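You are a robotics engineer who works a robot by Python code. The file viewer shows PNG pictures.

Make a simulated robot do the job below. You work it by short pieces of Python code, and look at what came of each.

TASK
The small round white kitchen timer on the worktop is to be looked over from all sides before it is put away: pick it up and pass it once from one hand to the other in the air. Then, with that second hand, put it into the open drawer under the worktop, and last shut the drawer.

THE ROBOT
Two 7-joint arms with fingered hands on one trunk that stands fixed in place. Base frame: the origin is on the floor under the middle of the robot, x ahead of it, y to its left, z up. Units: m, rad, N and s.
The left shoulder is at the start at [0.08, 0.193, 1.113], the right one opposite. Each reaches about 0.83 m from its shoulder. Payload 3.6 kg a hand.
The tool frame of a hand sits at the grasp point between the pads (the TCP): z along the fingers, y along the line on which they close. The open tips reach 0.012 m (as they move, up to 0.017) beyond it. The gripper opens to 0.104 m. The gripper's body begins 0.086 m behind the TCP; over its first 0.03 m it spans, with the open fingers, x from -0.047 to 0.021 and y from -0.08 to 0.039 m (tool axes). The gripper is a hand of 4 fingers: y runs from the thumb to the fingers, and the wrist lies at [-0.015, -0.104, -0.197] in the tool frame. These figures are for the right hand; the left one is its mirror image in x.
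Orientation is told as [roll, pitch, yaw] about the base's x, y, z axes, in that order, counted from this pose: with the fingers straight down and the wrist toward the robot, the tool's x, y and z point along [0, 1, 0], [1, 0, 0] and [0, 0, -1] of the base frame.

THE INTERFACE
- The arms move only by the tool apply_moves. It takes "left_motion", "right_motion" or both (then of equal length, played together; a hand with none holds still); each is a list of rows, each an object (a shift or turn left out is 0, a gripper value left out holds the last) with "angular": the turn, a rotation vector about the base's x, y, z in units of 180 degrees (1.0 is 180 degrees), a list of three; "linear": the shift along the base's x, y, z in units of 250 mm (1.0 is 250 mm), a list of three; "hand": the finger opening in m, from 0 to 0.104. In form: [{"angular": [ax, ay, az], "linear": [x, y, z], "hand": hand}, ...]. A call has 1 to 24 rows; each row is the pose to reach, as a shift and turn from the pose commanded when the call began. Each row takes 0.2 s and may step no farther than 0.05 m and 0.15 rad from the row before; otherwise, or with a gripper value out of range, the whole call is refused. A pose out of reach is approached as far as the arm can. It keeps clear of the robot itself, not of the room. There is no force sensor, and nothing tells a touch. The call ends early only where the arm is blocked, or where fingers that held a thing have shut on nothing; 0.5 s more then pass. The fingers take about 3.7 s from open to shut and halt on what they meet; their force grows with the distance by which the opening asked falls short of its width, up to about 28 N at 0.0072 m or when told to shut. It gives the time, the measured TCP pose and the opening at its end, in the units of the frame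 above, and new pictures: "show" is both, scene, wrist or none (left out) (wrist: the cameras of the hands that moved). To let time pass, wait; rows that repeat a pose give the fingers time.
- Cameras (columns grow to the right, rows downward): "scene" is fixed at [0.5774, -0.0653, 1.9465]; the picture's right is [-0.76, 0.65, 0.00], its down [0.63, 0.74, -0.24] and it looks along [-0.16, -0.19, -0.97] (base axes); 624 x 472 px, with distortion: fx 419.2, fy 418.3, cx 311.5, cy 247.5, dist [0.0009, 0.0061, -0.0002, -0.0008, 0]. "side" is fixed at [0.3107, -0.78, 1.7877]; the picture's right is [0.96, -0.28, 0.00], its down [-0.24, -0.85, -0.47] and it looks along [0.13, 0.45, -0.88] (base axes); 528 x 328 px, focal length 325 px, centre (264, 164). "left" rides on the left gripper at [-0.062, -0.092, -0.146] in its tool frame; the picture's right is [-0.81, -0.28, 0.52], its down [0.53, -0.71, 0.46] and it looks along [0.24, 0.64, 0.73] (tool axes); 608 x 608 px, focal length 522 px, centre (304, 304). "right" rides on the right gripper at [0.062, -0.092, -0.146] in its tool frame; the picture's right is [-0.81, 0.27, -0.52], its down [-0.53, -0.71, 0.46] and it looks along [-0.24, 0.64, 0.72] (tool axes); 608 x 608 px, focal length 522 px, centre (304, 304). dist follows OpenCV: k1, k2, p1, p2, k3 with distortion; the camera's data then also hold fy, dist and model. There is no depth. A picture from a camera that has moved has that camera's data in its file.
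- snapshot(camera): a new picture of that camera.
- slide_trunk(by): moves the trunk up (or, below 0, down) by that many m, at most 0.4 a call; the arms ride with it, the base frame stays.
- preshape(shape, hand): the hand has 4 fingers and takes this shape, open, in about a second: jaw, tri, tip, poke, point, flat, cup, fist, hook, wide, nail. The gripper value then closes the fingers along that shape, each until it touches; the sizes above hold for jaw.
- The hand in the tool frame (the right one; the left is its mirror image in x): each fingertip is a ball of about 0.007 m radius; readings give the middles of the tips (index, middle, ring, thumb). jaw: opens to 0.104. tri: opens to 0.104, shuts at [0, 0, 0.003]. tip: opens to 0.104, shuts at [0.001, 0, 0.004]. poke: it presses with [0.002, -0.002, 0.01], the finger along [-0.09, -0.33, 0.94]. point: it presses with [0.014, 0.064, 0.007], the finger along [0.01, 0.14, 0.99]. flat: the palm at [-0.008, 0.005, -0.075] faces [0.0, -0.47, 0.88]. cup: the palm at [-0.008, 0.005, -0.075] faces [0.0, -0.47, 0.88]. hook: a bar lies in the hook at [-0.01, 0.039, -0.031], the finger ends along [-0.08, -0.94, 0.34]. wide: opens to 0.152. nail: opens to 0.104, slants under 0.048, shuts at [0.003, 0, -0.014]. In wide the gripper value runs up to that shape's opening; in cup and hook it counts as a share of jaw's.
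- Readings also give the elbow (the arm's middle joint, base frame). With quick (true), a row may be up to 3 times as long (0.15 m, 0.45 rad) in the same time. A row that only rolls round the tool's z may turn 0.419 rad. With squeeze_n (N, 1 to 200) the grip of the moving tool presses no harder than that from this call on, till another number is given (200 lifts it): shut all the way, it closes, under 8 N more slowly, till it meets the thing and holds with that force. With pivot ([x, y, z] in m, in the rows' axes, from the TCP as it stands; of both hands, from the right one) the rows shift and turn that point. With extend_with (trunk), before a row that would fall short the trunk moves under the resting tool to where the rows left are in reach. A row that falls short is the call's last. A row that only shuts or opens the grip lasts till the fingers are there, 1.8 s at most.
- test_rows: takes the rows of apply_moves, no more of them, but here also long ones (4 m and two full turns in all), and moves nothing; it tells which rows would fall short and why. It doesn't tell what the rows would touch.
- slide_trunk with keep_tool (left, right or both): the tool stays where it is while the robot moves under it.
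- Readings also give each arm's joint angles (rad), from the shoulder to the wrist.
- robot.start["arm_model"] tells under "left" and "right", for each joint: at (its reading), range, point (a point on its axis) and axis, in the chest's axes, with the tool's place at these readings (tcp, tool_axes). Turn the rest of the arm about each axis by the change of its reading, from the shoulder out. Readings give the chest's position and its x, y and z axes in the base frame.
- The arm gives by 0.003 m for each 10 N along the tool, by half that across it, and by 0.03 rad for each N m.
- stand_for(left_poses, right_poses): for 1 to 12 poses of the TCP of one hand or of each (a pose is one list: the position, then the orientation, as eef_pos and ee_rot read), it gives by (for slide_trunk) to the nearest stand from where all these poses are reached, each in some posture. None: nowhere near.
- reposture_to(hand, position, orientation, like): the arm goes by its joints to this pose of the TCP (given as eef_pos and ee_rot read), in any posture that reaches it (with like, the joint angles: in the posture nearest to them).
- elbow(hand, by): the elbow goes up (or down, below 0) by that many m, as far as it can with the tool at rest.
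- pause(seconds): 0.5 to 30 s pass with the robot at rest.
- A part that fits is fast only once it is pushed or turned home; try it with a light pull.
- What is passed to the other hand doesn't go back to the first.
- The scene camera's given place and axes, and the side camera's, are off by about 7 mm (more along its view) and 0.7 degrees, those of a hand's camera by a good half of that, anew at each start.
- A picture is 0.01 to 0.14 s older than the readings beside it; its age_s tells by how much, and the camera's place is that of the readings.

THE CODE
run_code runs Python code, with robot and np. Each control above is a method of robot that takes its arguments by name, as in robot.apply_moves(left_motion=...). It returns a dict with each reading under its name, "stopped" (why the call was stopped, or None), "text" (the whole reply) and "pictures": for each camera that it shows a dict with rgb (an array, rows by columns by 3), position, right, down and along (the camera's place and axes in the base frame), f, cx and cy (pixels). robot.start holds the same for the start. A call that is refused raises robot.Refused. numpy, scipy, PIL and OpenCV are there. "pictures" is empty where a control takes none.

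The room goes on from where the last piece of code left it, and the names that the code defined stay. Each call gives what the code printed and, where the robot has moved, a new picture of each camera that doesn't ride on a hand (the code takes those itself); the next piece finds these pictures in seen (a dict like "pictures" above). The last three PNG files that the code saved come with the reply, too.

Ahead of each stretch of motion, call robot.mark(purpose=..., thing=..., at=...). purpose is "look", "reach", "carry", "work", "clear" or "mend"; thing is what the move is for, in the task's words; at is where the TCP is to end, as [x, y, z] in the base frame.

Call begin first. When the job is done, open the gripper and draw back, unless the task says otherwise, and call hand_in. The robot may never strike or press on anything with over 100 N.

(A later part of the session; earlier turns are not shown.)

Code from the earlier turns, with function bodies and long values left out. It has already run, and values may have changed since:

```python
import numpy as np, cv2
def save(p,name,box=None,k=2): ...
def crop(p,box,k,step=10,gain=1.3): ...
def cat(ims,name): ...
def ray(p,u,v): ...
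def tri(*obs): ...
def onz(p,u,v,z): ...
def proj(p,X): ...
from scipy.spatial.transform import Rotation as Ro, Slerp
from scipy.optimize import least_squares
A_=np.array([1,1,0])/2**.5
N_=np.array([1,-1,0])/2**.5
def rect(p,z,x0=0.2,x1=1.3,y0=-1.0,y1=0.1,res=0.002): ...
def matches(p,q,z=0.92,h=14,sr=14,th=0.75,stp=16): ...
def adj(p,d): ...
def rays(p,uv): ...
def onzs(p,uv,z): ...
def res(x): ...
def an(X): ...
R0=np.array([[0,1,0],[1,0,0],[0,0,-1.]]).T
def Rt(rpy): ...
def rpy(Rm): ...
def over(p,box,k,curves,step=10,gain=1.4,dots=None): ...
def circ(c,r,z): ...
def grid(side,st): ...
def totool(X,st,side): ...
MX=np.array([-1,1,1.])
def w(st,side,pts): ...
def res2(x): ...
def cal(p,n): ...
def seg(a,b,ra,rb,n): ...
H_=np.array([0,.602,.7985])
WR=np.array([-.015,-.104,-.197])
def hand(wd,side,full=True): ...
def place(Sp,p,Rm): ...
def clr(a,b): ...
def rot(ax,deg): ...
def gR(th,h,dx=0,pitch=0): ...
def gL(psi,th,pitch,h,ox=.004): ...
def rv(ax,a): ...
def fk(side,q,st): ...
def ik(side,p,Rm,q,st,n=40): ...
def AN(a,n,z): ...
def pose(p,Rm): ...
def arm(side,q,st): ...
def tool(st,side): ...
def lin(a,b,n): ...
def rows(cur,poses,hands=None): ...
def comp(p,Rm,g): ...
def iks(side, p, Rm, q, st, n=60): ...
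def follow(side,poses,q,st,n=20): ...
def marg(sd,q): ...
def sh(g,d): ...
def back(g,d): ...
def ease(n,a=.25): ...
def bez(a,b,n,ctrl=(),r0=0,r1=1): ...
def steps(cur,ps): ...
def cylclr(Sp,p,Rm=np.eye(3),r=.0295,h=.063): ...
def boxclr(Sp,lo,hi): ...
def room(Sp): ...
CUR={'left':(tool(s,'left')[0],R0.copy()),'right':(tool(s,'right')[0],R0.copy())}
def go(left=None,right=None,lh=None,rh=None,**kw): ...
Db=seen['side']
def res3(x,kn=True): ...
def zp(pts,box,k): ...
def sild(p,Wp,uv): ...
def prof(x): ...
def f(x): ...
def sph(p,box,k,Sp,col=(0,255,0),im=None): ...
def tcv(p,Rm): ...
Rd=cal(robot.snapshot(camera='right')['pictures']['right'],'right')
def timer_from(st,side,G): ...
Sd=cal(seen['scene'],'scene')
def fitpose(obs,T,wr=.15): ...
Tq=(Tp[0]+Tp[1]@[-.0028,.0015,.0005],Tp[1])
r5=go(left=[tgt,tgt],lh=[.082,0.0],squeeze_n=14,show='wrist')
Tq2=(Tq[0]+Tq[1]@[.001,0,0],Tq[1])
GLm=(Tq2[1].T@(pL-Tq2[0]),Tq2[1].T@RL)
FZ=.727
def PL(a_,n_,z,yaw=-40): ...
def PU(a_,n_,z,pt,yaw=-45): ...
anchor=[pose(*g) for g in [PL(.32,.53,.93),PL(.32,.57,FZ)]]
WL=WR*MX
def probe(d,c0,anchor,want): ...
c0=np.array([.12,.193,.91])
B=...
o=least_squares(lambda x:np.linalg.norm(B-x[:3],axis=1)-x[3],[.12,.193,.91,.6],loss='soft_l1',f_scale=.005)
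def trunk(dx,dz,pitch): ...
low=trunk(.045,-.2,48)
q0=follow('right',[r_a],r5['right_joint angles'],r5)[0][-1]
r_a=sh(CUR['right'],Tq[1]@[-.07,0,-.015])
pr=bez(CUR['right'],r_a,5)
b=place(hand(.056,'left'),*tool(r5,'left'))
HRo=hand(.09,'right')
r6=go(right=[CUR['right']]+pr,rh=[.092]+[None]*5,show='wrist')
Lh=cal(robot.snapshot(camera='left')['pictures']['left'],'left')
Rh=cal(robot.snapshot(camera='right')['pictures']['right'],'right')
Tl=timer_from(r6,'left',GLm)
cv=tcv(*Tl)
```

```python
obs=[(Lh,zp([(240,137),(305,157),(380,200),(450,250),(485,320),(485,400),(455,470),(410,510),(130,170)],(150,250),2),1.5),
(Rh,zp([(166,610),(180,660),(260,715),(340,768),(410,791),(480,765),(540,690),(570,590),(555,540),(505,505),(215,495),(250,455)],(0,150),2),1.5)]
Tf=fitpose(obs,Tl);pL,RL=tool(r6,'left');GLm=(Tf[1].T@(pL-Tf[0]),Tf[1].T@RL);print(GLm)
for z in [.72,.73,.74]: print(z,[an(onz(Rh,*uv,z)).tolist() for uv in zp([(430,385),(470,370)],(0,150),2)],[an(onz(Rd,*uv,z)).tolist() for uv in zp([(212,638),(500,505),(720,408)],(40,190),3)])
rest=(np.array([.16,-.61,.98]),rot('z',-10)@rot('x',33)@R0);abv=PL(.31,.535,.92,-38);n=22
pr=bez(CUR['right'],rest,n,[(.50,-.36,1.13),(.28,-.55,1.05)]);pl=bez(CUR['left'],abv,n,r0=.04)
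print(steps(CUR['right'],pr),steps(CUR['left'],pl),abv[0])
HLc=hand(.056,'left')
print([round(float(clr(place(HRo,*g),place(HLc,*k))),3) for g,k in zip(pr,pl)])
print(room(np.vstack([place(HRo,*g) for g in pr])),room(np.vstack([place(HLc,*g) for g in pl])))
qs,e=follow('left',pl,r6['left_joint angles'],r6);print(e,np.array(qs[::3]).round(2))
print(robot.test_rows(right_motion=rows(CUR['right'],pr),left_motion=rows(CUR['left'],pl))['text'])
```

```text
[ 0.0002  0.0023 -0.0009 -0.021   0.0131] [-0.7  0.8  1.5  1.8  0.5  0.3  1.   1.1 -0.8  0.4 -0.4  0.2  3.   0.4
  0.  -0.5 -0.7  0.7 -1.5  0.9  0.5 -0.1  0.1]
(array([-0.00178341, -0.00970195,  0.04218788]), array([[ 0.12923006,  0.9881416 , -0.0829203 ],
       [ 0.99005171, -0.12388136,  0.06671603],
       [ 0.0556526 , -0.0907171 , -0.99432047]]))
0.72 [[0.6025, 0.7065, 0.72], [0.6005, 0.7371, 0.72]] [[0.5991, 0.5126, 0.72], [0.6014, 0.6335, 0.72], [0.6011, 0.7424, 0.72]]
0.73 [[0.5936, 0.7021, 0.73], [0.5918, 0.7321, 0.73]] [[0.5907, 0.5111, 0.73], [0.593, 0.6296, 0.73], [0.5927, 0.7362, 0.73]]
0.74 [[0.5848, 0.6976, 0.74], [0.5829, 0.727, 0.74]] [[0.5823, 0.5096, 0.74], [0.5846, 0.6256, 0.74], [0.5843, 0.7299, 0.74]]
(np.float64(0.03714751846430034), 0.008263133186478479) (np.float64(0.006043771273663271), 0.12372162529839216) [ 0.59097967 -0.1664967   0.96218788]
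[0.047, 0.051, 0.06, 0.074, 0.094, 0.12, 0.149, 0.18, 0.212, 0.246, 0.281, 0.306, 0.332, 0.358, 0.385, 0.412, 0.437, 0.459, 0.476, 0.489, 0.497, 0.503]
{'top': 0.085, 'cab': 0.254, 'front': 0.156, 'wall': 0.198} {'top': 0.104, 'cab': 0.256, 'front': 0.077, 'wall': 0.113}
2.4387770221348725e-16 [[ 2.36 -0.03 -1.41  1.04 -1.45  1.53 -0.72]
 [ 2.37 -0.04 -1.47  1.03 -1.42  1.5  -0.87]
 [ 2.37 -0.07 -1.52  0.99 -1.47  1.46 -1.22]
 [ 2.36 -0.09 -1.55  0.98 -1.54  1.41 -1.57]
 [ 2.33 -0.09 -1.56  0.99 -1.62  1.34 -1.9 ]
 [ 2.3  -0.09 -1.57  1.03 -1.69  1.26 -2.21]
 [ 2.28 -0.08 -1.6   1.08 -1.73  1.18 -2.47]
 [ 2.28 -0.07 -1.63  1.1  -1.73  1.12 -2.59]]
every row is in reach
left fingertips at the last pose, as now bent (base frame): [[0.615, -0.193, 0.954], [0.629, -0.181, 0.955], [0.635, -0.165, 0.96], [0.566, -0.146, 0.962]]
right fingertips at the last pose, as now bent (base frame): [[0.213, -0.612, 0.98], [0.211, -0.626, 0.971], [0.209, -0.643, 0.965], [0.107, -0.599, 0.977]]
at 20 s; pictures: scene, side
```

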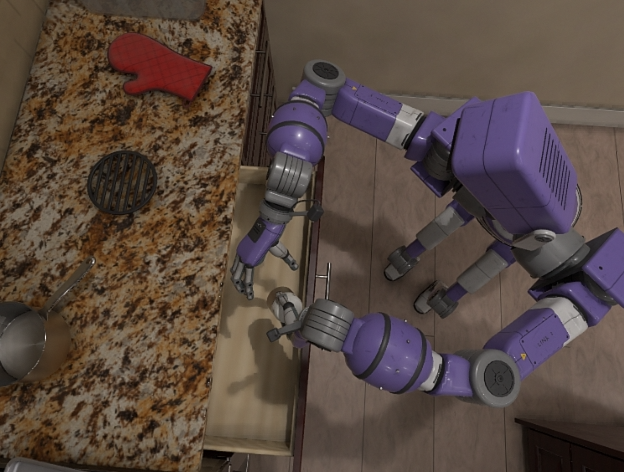

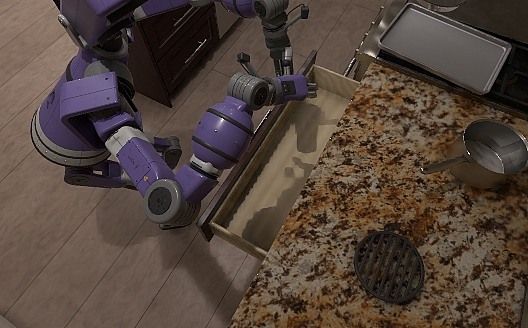

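```python
FZ=.725
for yw in [-38,-28]:
    q=qs[-1];last=abv
    for g in [PL(.31,.535,.92,yw),PL(.31,.57,.85,yw),PL(.31,.572,FZ,yw),PL(.31,.56,.86,yw),PU(.28,.38,.92,-25,yw),PU(.25,.39,.78,-45,yw),PU(.25,.665,.78,-45,yw)]:
        qq,e=follow('left',lin(last,g,5),q,low);q=qq[-1];last=g;print(yw,q.round(2),round(e,4),fk('left',q,low)[2][3].round(2),min(room(arm('left',q,low)).values()),room(place(HLc,*g)))
abv=PL(.31,.535,.92,-32);pl=bez(CUR['left'],abv,n,r0=.04)
t=robot.test_rows(right_motion=rows(CUR['right'],pr),left_motion=rows(CUR['left'],pl))['text'];print(t)
if 'every row' in t:
    robot.mark(purpose='carry',thing='kitchen timer',at=[float(v) for v in abv[0]])
    r7=go(left=pl,right=pr,show='wrist');save(r7['pictures']['left'],'a.png',k=1.3)
```

```text
-38 [ 2.76 -0.17 -1.14  0.91 -1.8   1.59 -2.73] 0.0 [0.4  0.11 1.03] 0.195 {'top': 0.104, 'cab': 0.256, 'front': 0.077, 'wall': 0.113}
-38 [ 2.67 -0.22 -1.27  0.87 -1.81  1.44 -2.72] 0.0 [0.41 0.1  1.  ] 0.136 {'top': 0.048, 'cab': 0.178, 'front': 0.048, 'wall': 0.056}
-38 [ 2.5  -0.13 -1.49  1.09 -1.87  1.23 -2.56] 0.0 [0.43 0.12 0.94] 0.039 {'top': 0.072, 'cab': 0.08, 'front': 0.018, 'wall': 0.025}
-38 [ 2.7  -0.18 -1.28  0.93 -1.78  1.45 -2.7 ] 0.0 [0.41 0.11 1.01] 0.148 {'top': 0.059, 'cab': 0.192, 'front': 0.042, 'wall': 0.059}
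-38 [ 2.5   0.47 -1.08  2.33 -2.15  1.48 -1.98] 0.0 [0.41 0.31 0.95] 0.267 {'top': 0.261, 'cab': 0.341, 'front': 0.062, 'wall': 0.104}
-38 [ 2.58  0.37 -2.01  2.51 -2.86  1.51 -1.23] 0.1442 [0.42 0.28 0.95] 0.231 {'top': 0.269, 'cab': 0.277, 'front': 0.035, 'wall': 0.055}
-38 [ 2.72 -0.26 -2.18  1.36 -2.86  0.78 -0.89] 0.06 [0.41 0.09 0.99] -0.035 {'top': 0.03, 'cab': 0.05, 'front': -0.054, 'wall': -0.041}
-28 [ 2.78 -0.2  -1.16  0.89 -1.86  1.63 -2.56] 0.0 [0.4  0.1  1.03] 0.195 {'top': 0.106, 'cab': 0.256, 'front': 0.078, 'wall': 0.113}
-28 [ 2.69 -0.25 -1.28  0.85 -1.87  1.48 -2.55] 0.0 [0.41 0.09 1.  ] 0.135 {'top': 0.05, 'cab': 0.177, 'front': 0.05, 'wall': 0.058}
-28 [ 2.5  -0.17 -1.49  1.07 -1.94  1.3  -2.37] 0.0 [0.43 0.11 0.94] 0.037 {'top': 0.07, 'cab': 0.082, 'front': 0.019, 'wall': 0.028}
-28 [ 2.71 -0.22 -1.29  0.91 -1.84  1.5  -2.52] 0.0 [0.41 0.1  1.01] 0.147 {'top': 0.061, 'cab': 0.191, 'front': 0.044, 'wall': 0.061}
-28 [ 2.6   0.4  -1.16  2.33 -2.19  1.64 -1.78] 0.0 [0.41 0.29 0.98] 0.263 {'top': 0.264, 'cab': 0.341, 'front': 0.062, 'wall': 0.104}
-28 [ 2.97 -0.05 -2.24  2.51 -2.86  1.71 -0.66] 0.0318 [0.4  0.15 1.06] 0.214 {'top': 0.272, 'cab': 0.277, 'front': 0.035, 'wall': 0.055}
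-28 [ 2.69 -0.32 -2.12  1.32 -2.86  0.96 -1.03] 0.0038 [0.41 0.07 0.98] -0.042 {'top': 0.031, 'cab': 0.05, 'front': -0.049, 'wall': -0.046}
every row is in reach
left fingertips at the last pose, as now bent (base frame): [[0.618, -0.191, 0.954], [0.631, -0.178, 0.955], [0.635, -0.161, 0.96], [0.565, -0.149, 0.962]]
right fingertips at the last pose, as now bent (base frame): [[0.213, -0.612, 0.98], [0.211, -0.626, 0.971], [0.209, -0.643, 0.965], [0.107, -0.599, 0.977]]
left err [ 0.     -0.0009 -0.0014] [-0.006 -0.001  0.   ]
right err [ 0.0002 -0.0003 -0.0011] [ 0.001 -0.003  0.004]
stopped: None
clock: 24.6
left_eef_pos: [0.5918, -0.168, 0.9608]
left_ee_rot: [0.051, 0.087, -0.561]
left_gripper_width: 0.0542
left_shape: jaw
left_fingertips: [[-0.0059, 0.0347, 0.0041], [0.0109, 0.0379, 0.0041], [0.0281, 0.0321, 0.0], [-0.0001, -0.033, 0.0023]]
left_joint angles: [2.281, -0.084, -1.618, 1.098, -1.787, 1.166, -2.468]
left_elbow: [0.3844, 0.137, 1.1581]
right_eef_pos: [0.1602, -0.6103, 0.9789]
right_ee_rot: [0.577, -0.003, -0.171]
right_gripper_width: 0.0926
right_shape: jaw
right_fingertips: [[0.0056, 0.0527, 0.0044], [-0.0109, 0.0525, 0.0038], [-0.0273, 0.0544, -0.0003], [-0.0015, -0.0539, 0.0029]]
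right_joint angles: [2.3, 2.243, -1.466, 1.251, 2.229, -1.621, -0.536]
right_elbow: [-0.0907, -0.4582, 1.0865]
left joints allow a turn about the tool's z of: [0.349, -0.698]
right joints allow a turn about the tool's z of: [3.142, -0.698]
trunk travel left (down, up): [-0.345, 0.191]
chest position: [0.0631, -0.0014, 1.1209]
chest axes: [[0.8485, -0.0001, -0.5292], [0.0, 1.0, -0.0001], [0.5292, 0.0001, 0.8485]]
at 25 s; pictures: scene, side, a.png
```

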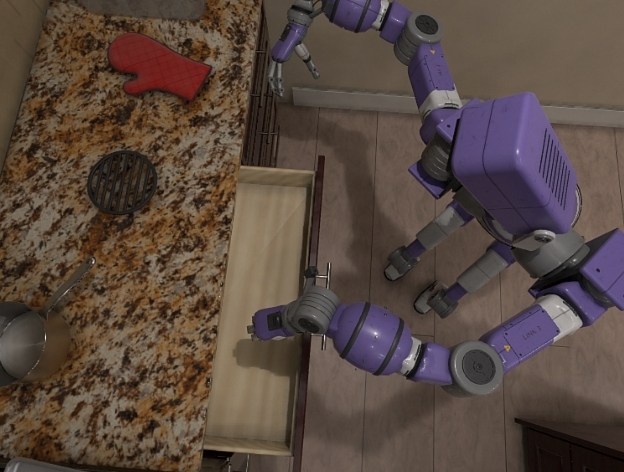

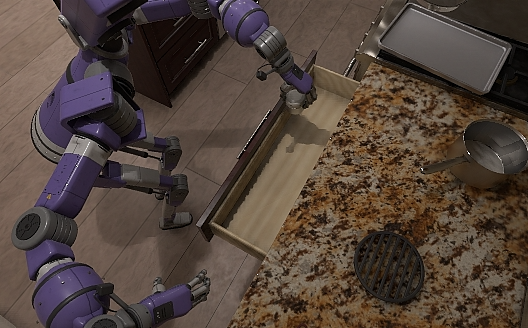

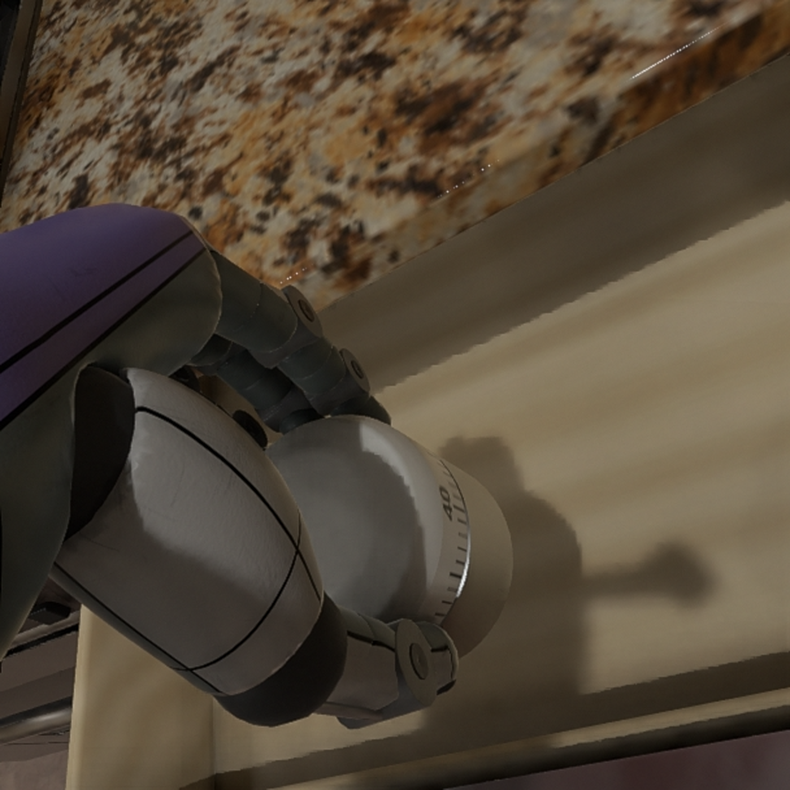

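```python
put=PL(.31,.578,FZ,-32)
robot.mark(purpose='carry',thing='kitchen timer',at=[float(v) for v in put[0]])
r8=robot.slide_trunk(by=-.2,keep_tool='left');print(r8['stopped']);print(r8['text'])
```

```text
None
clock: 28.1
left_eef_pos: [0.5942, -0.1672, 0.961]
left_ee_rot: [0.051, 0.089, -0.561]
left_gripper_width: 0.0542
left_shape: jaw
left_fingertips: [[-0.0059, 0.0347, 0.0041], [0.0109, 0.0379, 0.0041], [0.0281, 0.0321, 0.0], [-0.0001, -0.033, 0.0023]]
left_joint angles: [2.787, -0.154, -1.386, 0.909, -1.588, 1.485, -2.602]
left_elbow: [0.3937, 0.118, 1.0579]
right_eef_pos: [0.1607, -0.6108, 0.7793]
right_ee_rot: [0.575, 0.001, -0.176]
right_gripper_width: 0.0926
right_shape: jaw
right_fingertips: [[0.0056, 0.0527, 0.0044], [-0.0109, 0.0525, 0.0038], [-0.0273, 0.0544, -0.0003], [-0.0015, -0.0539, 0.0029]]
right_joint angles: [2.395, 2.318, -1.463, 1.222, 2.3, -1.651, -0.635]
right_elbow: [-0.065, -0.4395, 0.8995]
trunk travel left (down, up): [-0.145, 0.391]
chest position: [0.1114, 0.0013, 0.9264]
chest axes: [[0.7373, 0.0, -0.6756], [0.0, 1.0, 0.0], [0.6756, 0.0, 0.7373]]
at 28 s; pictures: scene, side
```

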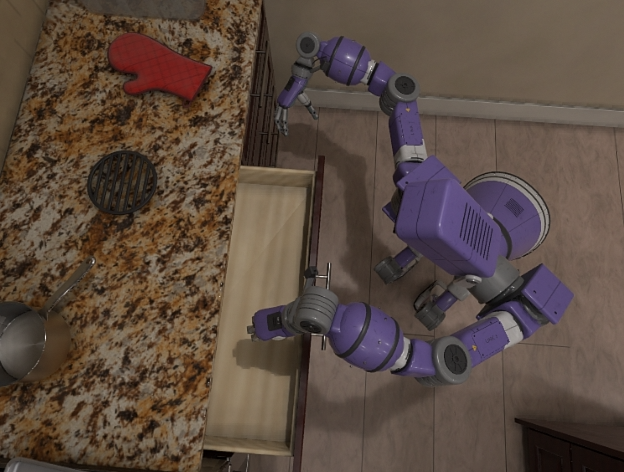

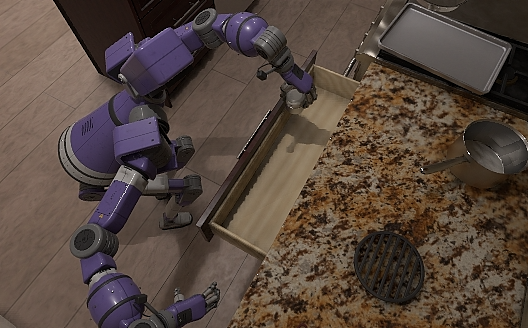

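```python
BOX={'top':([-.87,.685,.877],[.64,1.3,.911]),'cab':([-.87,.69,0],[.64,1.3,.70]),'front':([-.177,.461,.68],[.637,.482,.871]),'wall':([-.145,.48,.71],[.605,.498,.835]),'handle':([.113,.419,.772],[.345,.432,.785])}
CUR['right']=tool(r8,'right');CUR['left']=sh(CUR['left'],[.001,0,0])
put=PL(.31,.578,FZ,-32)
pl=bez(CUR['left'],put,13,[PL(.31,.575,.86,-32)[0],put[0]+[0,0,.035]])
print(steps(CUR['left'],pl),room(np.vstack([place(HLc,*g) for g in pl])),np.array([g[0][2] for g in pl]).round(3))
qs,e=follow('left',pl,r8['left_joint angles'],r8);print(e,qs[-1].round(2),room(arm('left',qs[-1],r8)))
t=robot.test_rows(left_motion=rows(CUR['left'],pl))['text'];print(t)
if 'every row' in t:
    robot.mark(purpose='carry',thing='kitchen timer',at=[float(v) for v in put[0]])
    r9=go(left=pl,show='wrist');Li=cal(robot.snapshot(camera='left')['pictures']['left'],'left')
    cat([crop(r7['pictures']['left'],(200,280,450,560),3,20,1.8),crop(Li,(200,280,450,560),3,20,1.8)],'a.png');save(Li,'b.png',k=1.3)
```

```text
(np.float64(0.022639610250051522), 1.2042243412727522e-16) {'top': 0.045, 'cab': 0.089, 'front': 0.029, 'wall': 0.031, 'handle': 0.098} [0.957 0.947 0.931 0.91  0.888 0.866 0.845 0.824 0.805 0.788 0.777 0.77
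 0.767]
1.2892088308706976e-16 [ 2.44 -0.17 -1.55  1.04 -1.85  1.23 -2.45] {'top': 0.155, 'cab': 0.291, 'front': 0.048, 'wall': 0.088, 'handle': 0.123}
every row is in reach
left fingertips at the last pose, as now bent (base frame): [[0.648, -0.221, 0.759], [0.66, -0.209, 0.759], [0.664, -0.192, 0.765], [0.594, -0.18, 0.766]]
left err [ 0.     -0.0028 -0.0001] [-0.005  0.001  0.   ]
stopped: None
clock: 31.1
left_eef_pos: [0.6222, -0.2003, 0.7671]
left_ee_rot: [0.051, 0.089, -0.561]
left_gripper_width: 0.0542
left_shape: jaw
left_fingertips: [[-0.0059, 0.0347, 0.0041], [0.0109, 0.0379, 0.0041], [0.0281, 0.0321, 0.0], [0.0017, -0.0327, 0.0029]]
left_joint angles: [2.468, -0.175, -1.597, 1.037, -1.801, 1.192, -2.442]
left_elbow: [0.423, 0.1103, 0.9608]
right_eef_pos: [0.1608, -0.6107, 0.779]
right_ee_rot: [0.575, 0.001, -0.176]
right_gripper_width: 0.0926
right_shape: jaw
right_fingertips: [[0.0056, 0.0527, 0.0044], [-0.0109, 0.0525, 0.0038], [-0.0273, 0.0544, -0.0003], [-0.0015, -0.0539, 0.0029]]
right_joint angles: [2.395, 2.318, -1.464, 1.223, 2.3, -1.649, -0.635]
right_elbow: [-0.065, -0.4395, 0.8995]
left joints allow a turn about the tool's z of: [0.349, -0.524]
trunk travel left (down, up): [-0.145, 0.391]
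chest position: [0.1113, 0.0013, 0.9265]
chest axes: [[0.7374, 0.0, -0.6755], [0.0, 1.0, 0.0], [0.6755, 0.0, 0.7374]]
at 31 s; pictures: scene, side, a.png, b.png
```

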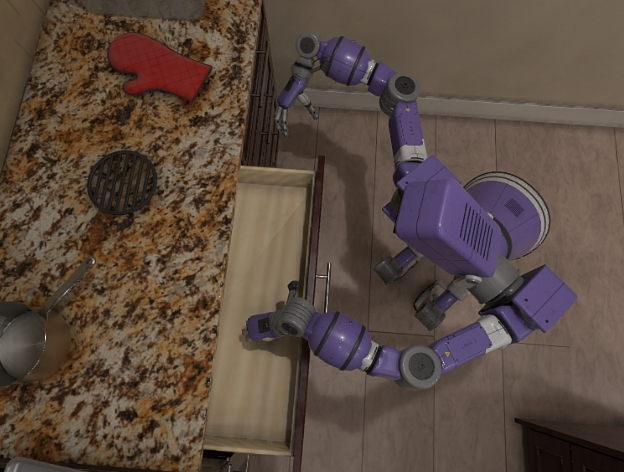

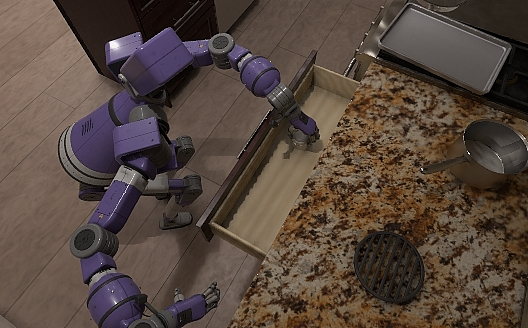

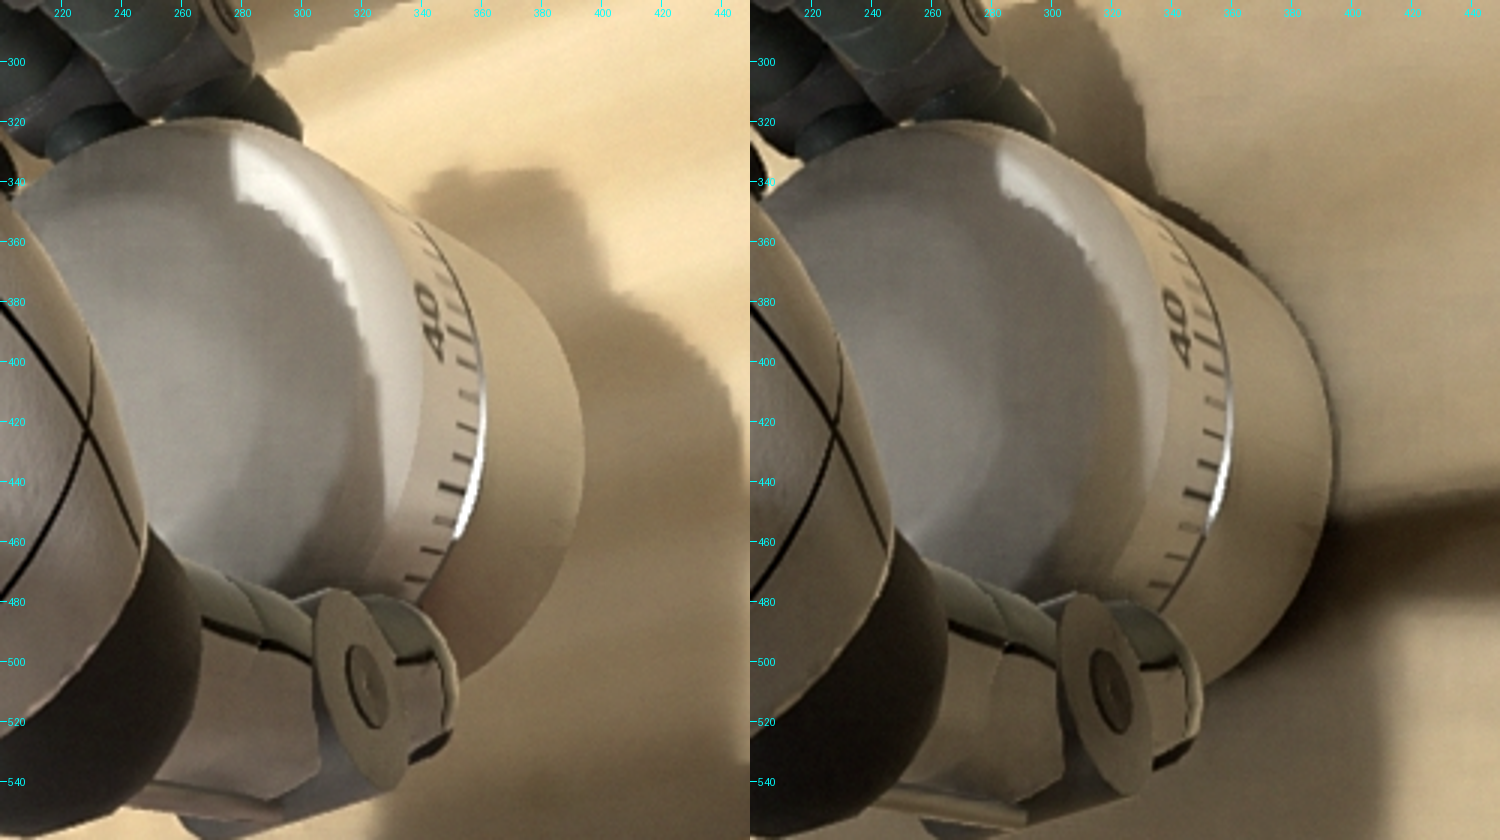

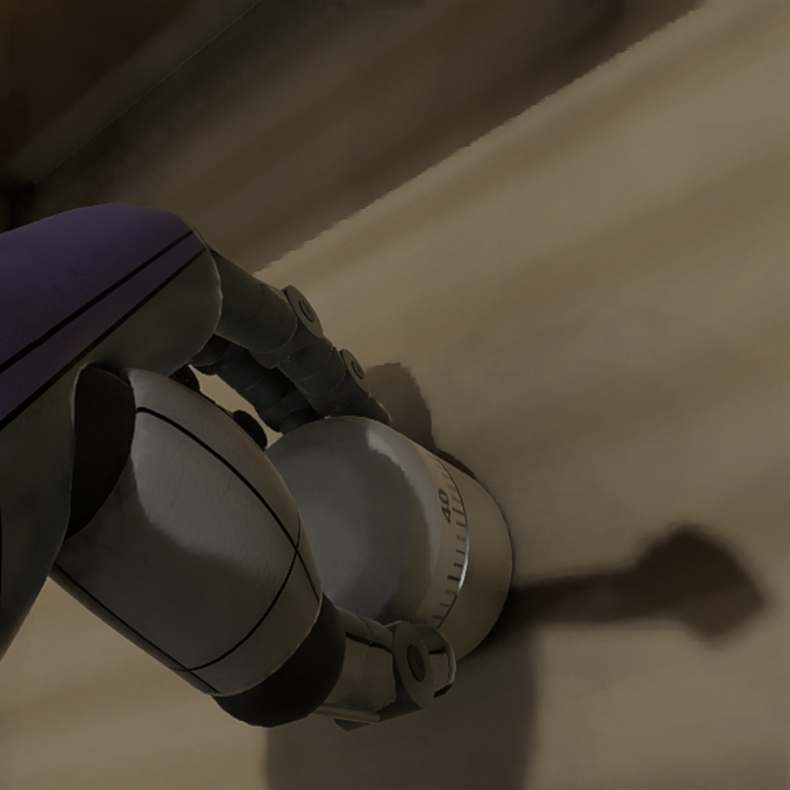

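```python
Si=cal(seen['scene'],'scene');Di=cal(seen['side'],'side')
ln=lambda n_,z,a0=-.62,a1=-.2:np.array([AN(a0,n_,z),AN(a1,n_,z)])
cat([crop(Sd,(235,10,295,175),6,10,2.2),over(Sd,(235,10,295,175),6,[ln(.66,.778),ln(.68,.778),ln(.70,.778)],10,2.2)],'a.png')
print('own handle',[an(onz(Sd,*uv,.778)) for uv in [(329,262),(328,276),(323.8,334.5)]])
print('end',tri((cal(Db,'side'),237.5,157.5),(Sd,329,262)))
cat([over(cal(Db,'side'),(220,95,290,175),9,[ln(.425,.778,.113,.345)]),over(Sd,(295,250,345,350),7,[ln(.425,.778,.113,.345),ln(.461,.87,.1,.36)])],'b.png')
```

```text
own handle [array([0.1095, 0.4253, 0.778 ]), array([0.1499, 0.4253, 0.778 ]), array([0.312 , 0.4253, 0.778 ])]
end (array([ 0.3802, -0.2227,  0.7847]), [0.001, 0.001])
at 31 s; pictures: a.png, b.png
```

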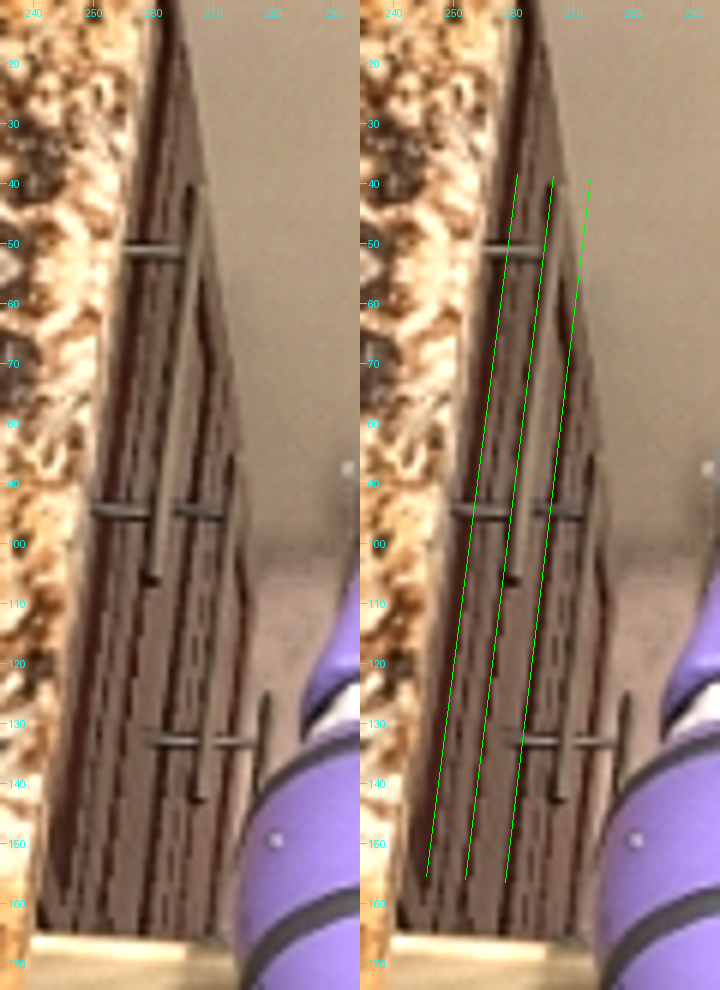

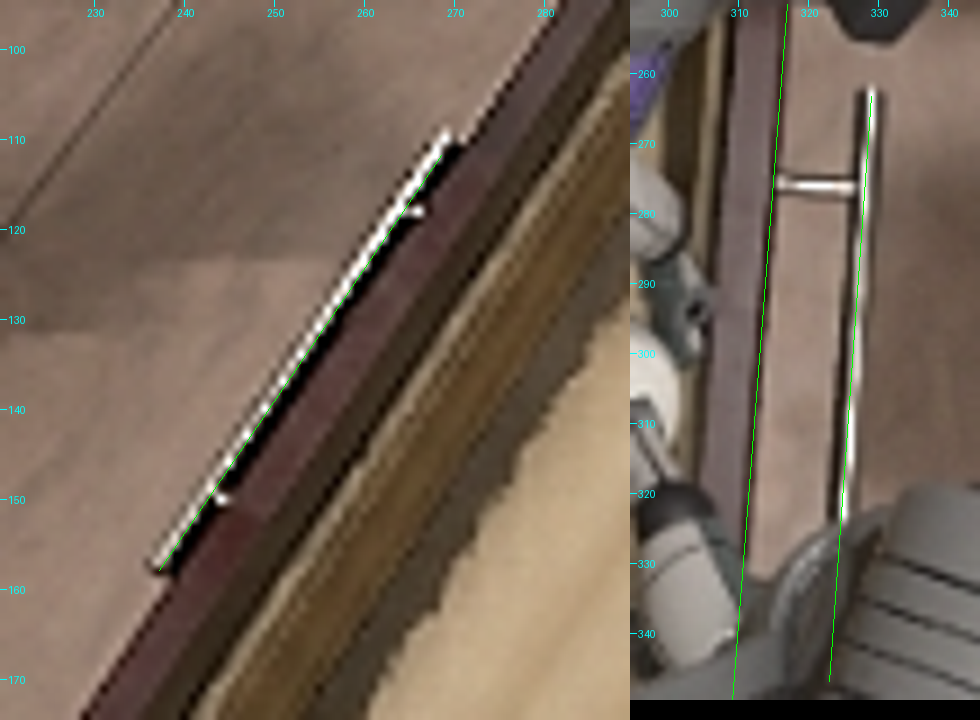

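```python
from scipy.interpolate import PchipInterpolator,CubicSpline
def spl(a,b,mids,n,r0=0,r1=1):
    pts=np.array([a[0]]+list(mids)+[b[0]]);d=np.r_[0,np.cumsum(np.linalg.norm(np.diff(pts,axis=0),axis=1))];d/=d[-1]
    Bm=np.array([A_,N_,[0,0,1]]);cs=PchipInterpolator(d,pts@Bm.T);sl=Slerp([0,1],Ro.from_matrix([a[1],b[1]]))
    return [(cs(t)@Bm,sl(np.clip((t-r0)/(r1-r0),0,1)).as_matrix()) for t in ease(n,.2)]
Tput=timer_from(r9,'left',GLm);print(an(Tput[0]),an(CUR['left'][0]))
HLo=hand(.086,'left');c0=CUR['left']
for ptc in [-8,-14,-20]:
    Rp=rot('z',-41)@rot('y',ptc)@R0;cp=Rp@[.011,.064,-.016]
    pp=(AN(.265,.419-.02,.780)-cp,Rp);pe=(AN(.265,.672,.780)-cp,Rp)
    pl=spl(c0,pp,[c0[0]+[0,0,.05],AN(.297,.560,.875),AN(.288,.50,.908),AN(.275,.41,.905),AN(.262,.348,.855)],18,r0=.2)
    push=bez(pp,pe,14)
    qs,e=follow('left',pl+push,r9['left_joint angles'],r9)
    print(ptc,an(pp[0]),steps(c0,pl),room(np.vstack([place(HLo,*g) for g in pl])),'timer',min(cylclr(place(HLo,*sh(g,[0,-.0028,0])),*Tput,r=.0305) for g in pl))
    print('  ',e,qs[17].round(2),qs[-1].round(2),min(marg('left',q) for q in qs),room(place(HLo,*pe))['top'])
    print(robot.test_rows(left_motion=rows(c0,pl+[push[4],push[8],pe],[.088]*21))['text'])
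```

```text
[0.3079 0.5801 0.7249] [0.3003 0.5796 0.7672]
-8 [0.2498 0.3388 0.7552] (np.float64(0.03430819581755517), 0.023726851499308258) {'top': 0.039, 'cab': 0.083, 'front': 0.016, 'wall': 0.022, 'handle': 0.015} timer 0.011466468879680093
   9.204925403169463e-17 [ 2.32  0.47 -1.48  2.45 -2.25  1.4  -1.82] [ 2.4  -0.16 -1.62  1.19 -2.01  0.95 -2.32] 0.058362214416254776 0.054
every row is in reach
left fingertips at the last pose, as now bent (base frame): [[0.632, -0.284, 0.755], [0.645, -0.273, 0.756], [0.651, -0.256, 0.759], [0.585, -0.235, 0.747]]
-14 [0.25   0.3417 0.749 ] (np.float64(0.03537362799178147), 0.031353748250558165) {'top': 0.039, 'cab': 0.083, 'front': 0.016, 'wall': 0.023, 'handle': 0.015} timer 0.011466654857934334
   1.7879877679759326e-16 [ 2.28  0.49 -1.53  2.51 -2.44  1.39 -1.77] [ 2.4  -0.11 -1.67  1.3  -2.17  0.86 -2.16] 0.0 0.062
every row is in reach
left fingertips at the last pose, as now bent (base frame): [[0.634, -0.286, 0.753], [0.647, -0.275, 0.753], [0.653, -0.258, 0.756], [0.588, -0.237, 0.737]]
-20 [0.2502 0.3452 0.7431] (np.float64(0.03614880275211151), 0.03945069029365502) {'top': 0.04, 'cab': 0.083, 'front': 0.015, 'wall': 0.023, 'handle': 0.015} timer 0.01146683297240697
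   3.766427635317156e-16 [ 2.23  0.52 -1.6   2.51 -2.64  1.38 -1.73] [ 2.38 -0.08 -1.72  1.37 -2.36  0.8  -1.98] 0.0 0.067
left hand would fall short: row 16, 17, 18 (row 16: joint 4 at its end (1 is at the shoulder); short by 0.021 m and 0.035 rad; another posture of the arm reaches the last pose; with extend_with the robot looks for a place from which the rows are in reach)
left fingertips at the last pose, as now bent (base frame): [[0.636, -0.288, 0.75], [0.649, -0.277, 0.751], [0.655, -0.26, 0.753], [0.592, -0.241, 0.728]]
at 31 s; pictures: scene, side
```

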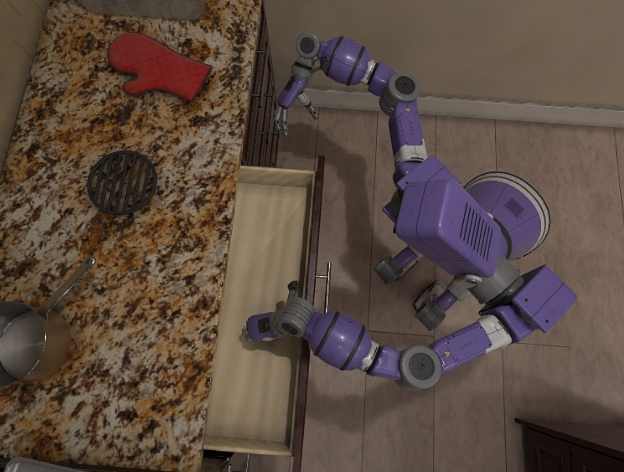

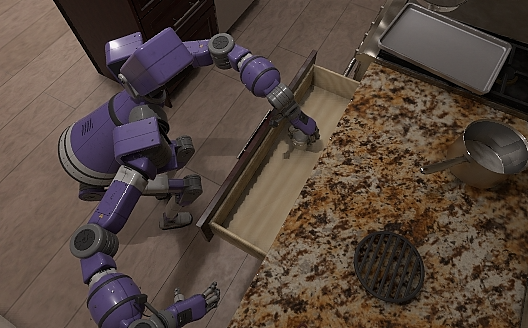

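```python
Rp=rot('z',-41)@rot('y',-6)@R0;cp=Rp@[.011,.066,-.021]
pp=(AN(.265,.419-.02,.780)-cp,Rp)
top=(AN(.295,.548,.905),lin(c0,pp,4)[0][1])
p1=bez(c0,top,7,[c0[0]+[0,0,.07],c0[0]+[0,0,.11]],r0=.35)
p2=spl(top,pp,[AN(.288,.49,.918),AN(.275,.41,.912),AN(.262,.346,.86)],13)
print(steps(c0,p1+p2),room(np.vstack([place(HLo,*g) for g in p1+p2])),min(cylclr(place(HLo,*sh(g,[0,-.0028,0])),*Tput,r=.0305) for g in p1))
t=robot.test_rows(left_motion=rows(c0,p1+p2,[.088]*20))['text'];print(t)
if 'every row' in t:
    robot.mark(purpose='clear',thing='kitchen timer',at=[float(v) for v in top[0]])
    r10=go(left=[c0]+p1,lh=[.088]+[None]*7,show='wrist')
    if r10['stopped'] is None and r10['left_gripper_width']>.08:
        robot.mark(purpose='reach',thing='drawer',at=[float(v) for v in pp[0]])
        r11=go(left=p2,show='wrist')
        cat([crop(r10['pictures']['left'],(0,0,608,608),1,100,1.5),crop(r11['pictures']['left'],(0,0,608,608),1,100,1.5)],'a.png')
```

```text
(np.float64(0.034261304978278465), 0.01782651075252098) {'top': 0.037, 'cab': 0.088, 'front': 0.028, 'wall': 0.023, 'handle': 0.017} 0.011465548559952257
every row is in reach
left fingertips at the last pose, as now bent (base frame): [[0.437, -0.09, 0.751], [0.45, -0.079, 0.751], [0.457, -0.062, 0.755], [0.39, -0.04, 0.745]]
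left err [-0.0003 -0.0003  0.0001] [0.001 0.002 0.002]
stopped: None
clock: 34.2
left_eef_pos: [0.5958, -0.1792, 0.9051]
left_ee_rot: [0.039, 0.045, -0.599]
left_gripper_width: 0.0897
left_shape: jaw
left_fingertips: [[-0.0061, 0.0509, 0.0036], [0.0116, 0.0516, 0.0036], [0.0281, 0.0513, -0.0001], [0.0002, -0.0521, 0.0036]]
left_joint angles: [2.681, -0.089, -1.435, 1.112, -1.669, 1.358, -2.499]
left_elbow: [0.4095, 0.1354, 1.0283]
right_eef_pos: [0.1609, -0.6107, 0.779]
right_ee_rot: [0.575, 0.001, -0.176]
right_gripper_width: 0.0926
right_shape: jaw
right_fingertips: [[0.0056, 0.0527, 0.0044], [-0.0109, 0.0525, 0.0038], [-0.0273, 0.0544, -0.0003], [-0.0015, -0.0539, 0.0029]]
right_joint angles: [2.395, 2.318, -1.464, 1.223, 2.3, -1.649, -0.635]
right_elbow: [-0.065, -0.4395, 0.8995]
left joints allow a turn about the tool's z of: [0.349, -0.873]
trunk travel left (down, up): [-0.145, 0.391]
chest position: [0.1113, 0.0013, 0.9264]
chest axes: [[0.7374, 0.0, -0.6755], [0.0, 1.0, 0.0], [0.6755, 0.0, 0.7374]]
left err [ 0.0003  0.0006 -0.0004] [-0.001  0.003 -0.004]
stopped: None
clock: 37.3
left_eef_pos: [0.4147, -0.0608, 0.7518]
left_ee_rot: [-0.003, -0.103, -0.719]
left_gripper_width: 0.0897
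left_shape: jaw
left_fingertips: [[-0.0061, 0.0509, 0.0036], [0.0116, 0.0516, 0.0036], [0.0281, 0.0513, -0.0001], [0.0002, -0.0521, 0.0036]]
left_joint angles: [2.37, 0.469, -1.504, 2.44, -2.19, 1.374, -1.82]
left_elbow: [0.4197, 0.3079, 0.9254]
right_eef_pos: [0.1608, -0.6107, 0.7791]
right_ee_rot: [0.575, 0.001, -0.176]
right_gripper_width: 0.0926
right_shape: jaw
right_fingertips: [[0.0056, 0.0527, 0.0044], [-0.0109, 0.0525, 0.0038], [-0.0273, 0.0544, -0.0003], [-0.0015, -0.0539, 0.0029]]
right_joint angles: [2.389, 2.318, -1.452, 1.22, 2.304, -1.656, -0.632]
right_elbow: [-0.0655, -0.4401, 0.8982]
left joints allow a turn about the tool's z of: [0.698, -5.411]
trunk travel left (down, up): [-0.145, 0.391]
chest position: [0.111, 0.0003, 0.9234]
chest axes: [[0.735, -0.0001, -0.678], [0.0, 1.0, -0.0001], [0.678, 0.0001, 0.735]]
at 37 s; pictures: scene, side, a.png
```

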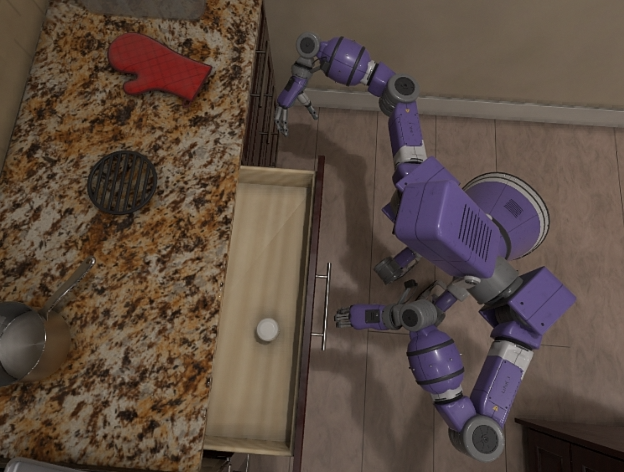

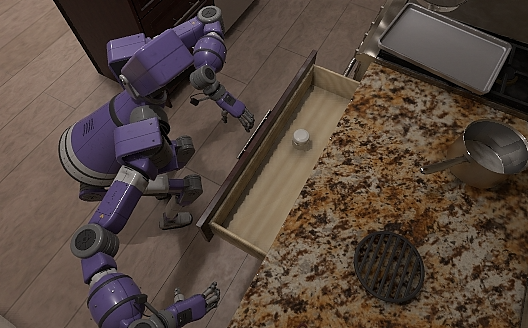

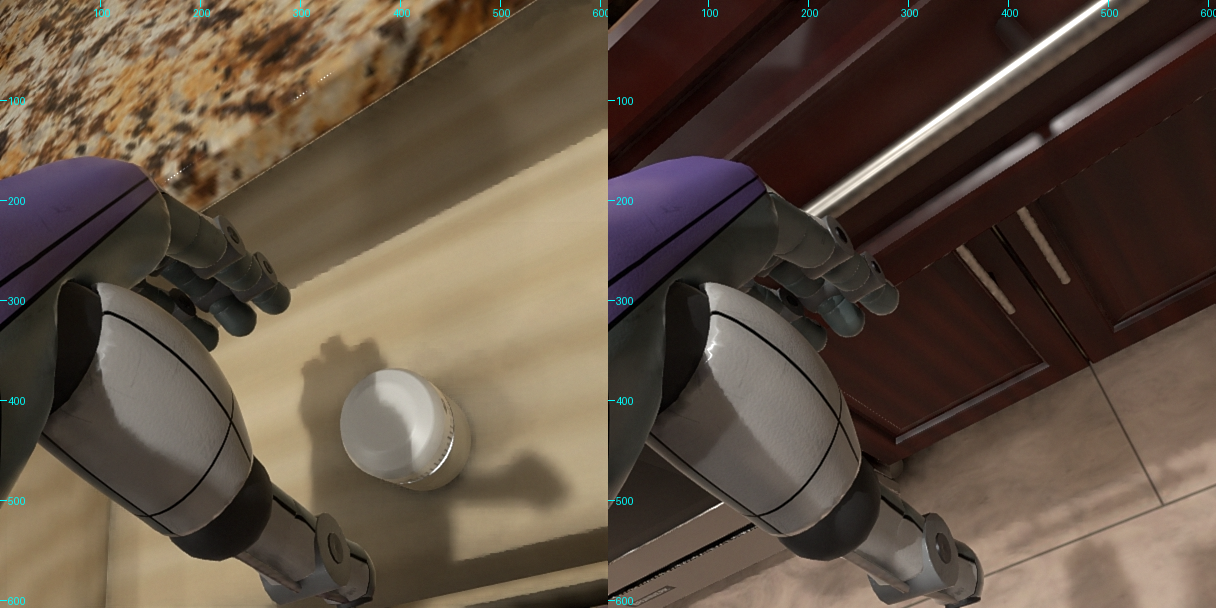

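```python
Lj=cal(r11['pictures']['left'],'left');zs=[]
for uv in [(345,124),(260,182),(450,50)]:
    o_,d_=ray(Lj,*uv);Xp=o_+d_*(.4253-o_@N_)/(d_@N_);zs.append(Xp[2]);print(an(Xp))
Hn=place(hand(.089,'left'),*tool(r11,'left'));gap=(np.hypot(Hn[:,:3]@N_-.4253,Hn[:,2]-np.mean(zs))-Hn[:,3]-.006).min();print('gap',gap)
trav=gap+.250;c1=CUR['left']
v=np.array([6,8,10,13,17,21,23,23,23,23,23,21,18,14,10,7,4,2.]);ds=np.cumsum(v)/v.sum()*trav
push=[sh(c1,N_*d) for d in ds]
t=robot.test_rows(left_motion=rows(c1,push))['text'];print(t)
if 'every row' in t and abs(np.mean(zs)-.78)<.008:
    robot.mark(purpose='work',thing='drawer',at=[float(v) for v in push[-1][0]])
    r12=go(left=push,show='wrist');cat([crop(r12['pictures']['left'],(0,0,608,608),1,100,1.6)],'a.png')
```

```text
[0.1898 0.4253 0.7747]
[0.2313 0.4253 0.7752]
[0.1442 0.4253 0.7748]
gap 0.016166611996348668
every row is in reach
left fingertips at the last pose, as now bent (base frame): [[0.637, -0.288, 0.753], [0.649, -0.276, 0.753], [0.659, -0.263, 0.757], [0.564, -0.217, 0.743]]
left err [-0.0005 -0.0012 -0.0005] [-0.001  0.003 -0.004]
stopped: None
clock: 41.3
left_eef_pos: [0.6021, -0.2508, 0.7517]
left_ee_rot: [-0.003, -0.103, -0.719]
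left_gripper_width: 0.0891
left_shape: jaw
left_fingertips: [[-0.0061, 0.0509, 0.0036], [0.0107, 0.0511, 0.0029], [0.0281, 0.0513, -0.0001], [0.0002, -0.0521, 0.0036]]
left_joint angles: [2.346, -0.15, -1.522, 1.201, -2.046, 1.037, -2.384]
left_elbow: [0.4276, 0.1174, 0.9196]
right_eef_pos: [0.1604, -0.6104, 0.7794]
right_ee_rot: [0.575, 0.001, -0.176]
right_gripper_width: 0.0926
right_shape: jaw
right_fingertips: [[0.0056, 0.0527, 0.0044], [-0.0109, 0.0525, 0.0038], [-0.0273, 0.0544, -0.0003], [-0.0015, -0.0539, 0.0029]]
right_joint angles: [2.391, 2.32, -1.457, 1.223, 2.302, -1.655, -0.634]
right_elbow: [-0.0654, -0.4397, 0.9021]
left joints allow a turn about the tool's z of: [0.349, -0.698]
trunk travel left (down, up): [-0.145, 0.391]
chest position: [0.1103, -0.0001, 0.925]
chest axes: [[0.736, 0.0, -0.677], [0.0, 1.0, 0.0], [0.677, 0.0, 0.736]]
at 41 s; pictures: scene, side, a.png
```

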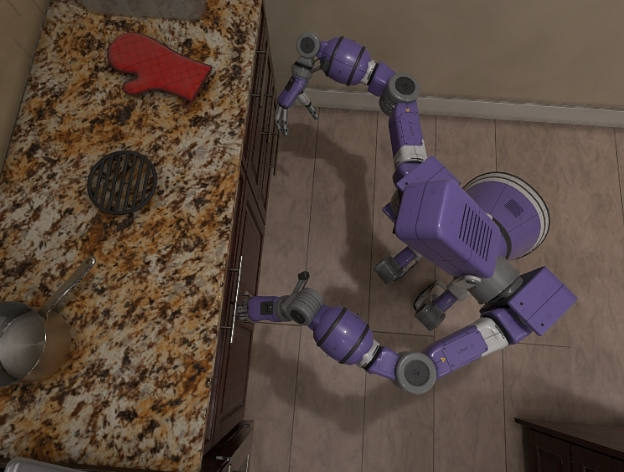

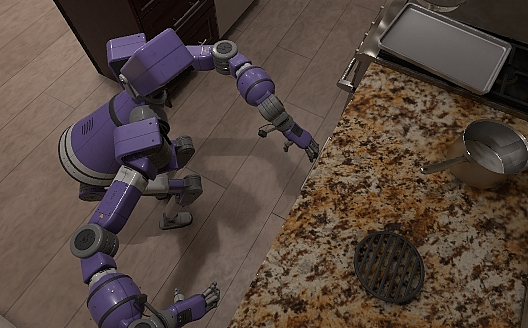

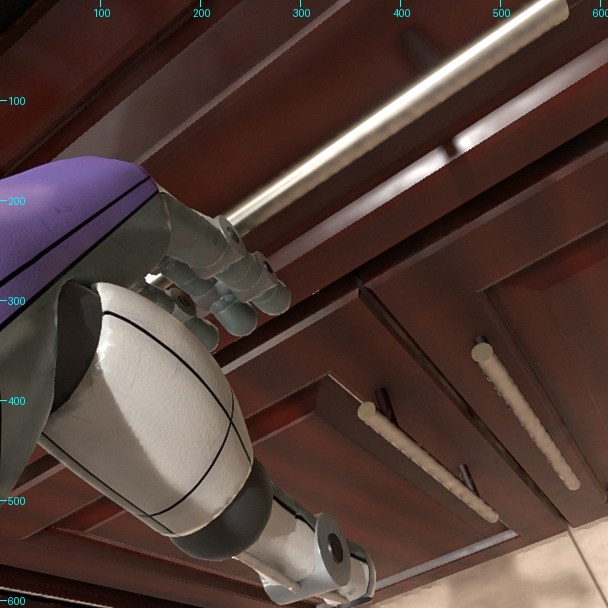

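```python
ims=[robot.snapshot(camera='scene')['pictures']['scene'] for _ in range(3)];Sk=cal(ims[0],'scene');Sk['rgb']=np.mean([i['rgb'] for i in ims],0)
Lk=cal(robot.snapshot(camera='left')['pictures']['left'],'left')
cs=[ln(.6765,.776,-.65,.4)]
cat([over(Sk,(240,30,285,120),9,cs,10,2.2),over(Sk,(215,250,260,350),9,cs,10,1.8),crop(Sk,(225,130,275,220),9,10,2.8)],'a.png')
cat([over(Lj,(200,0,608,260),2,[ln(.4253,.775,.11,.3)],50),over(Lk,(200,0,608,260),2,[ln(.6765,.775,.11,.3)],50)],'b.png')
```

```text
at 41 s; pictures: a.png, b.png
```

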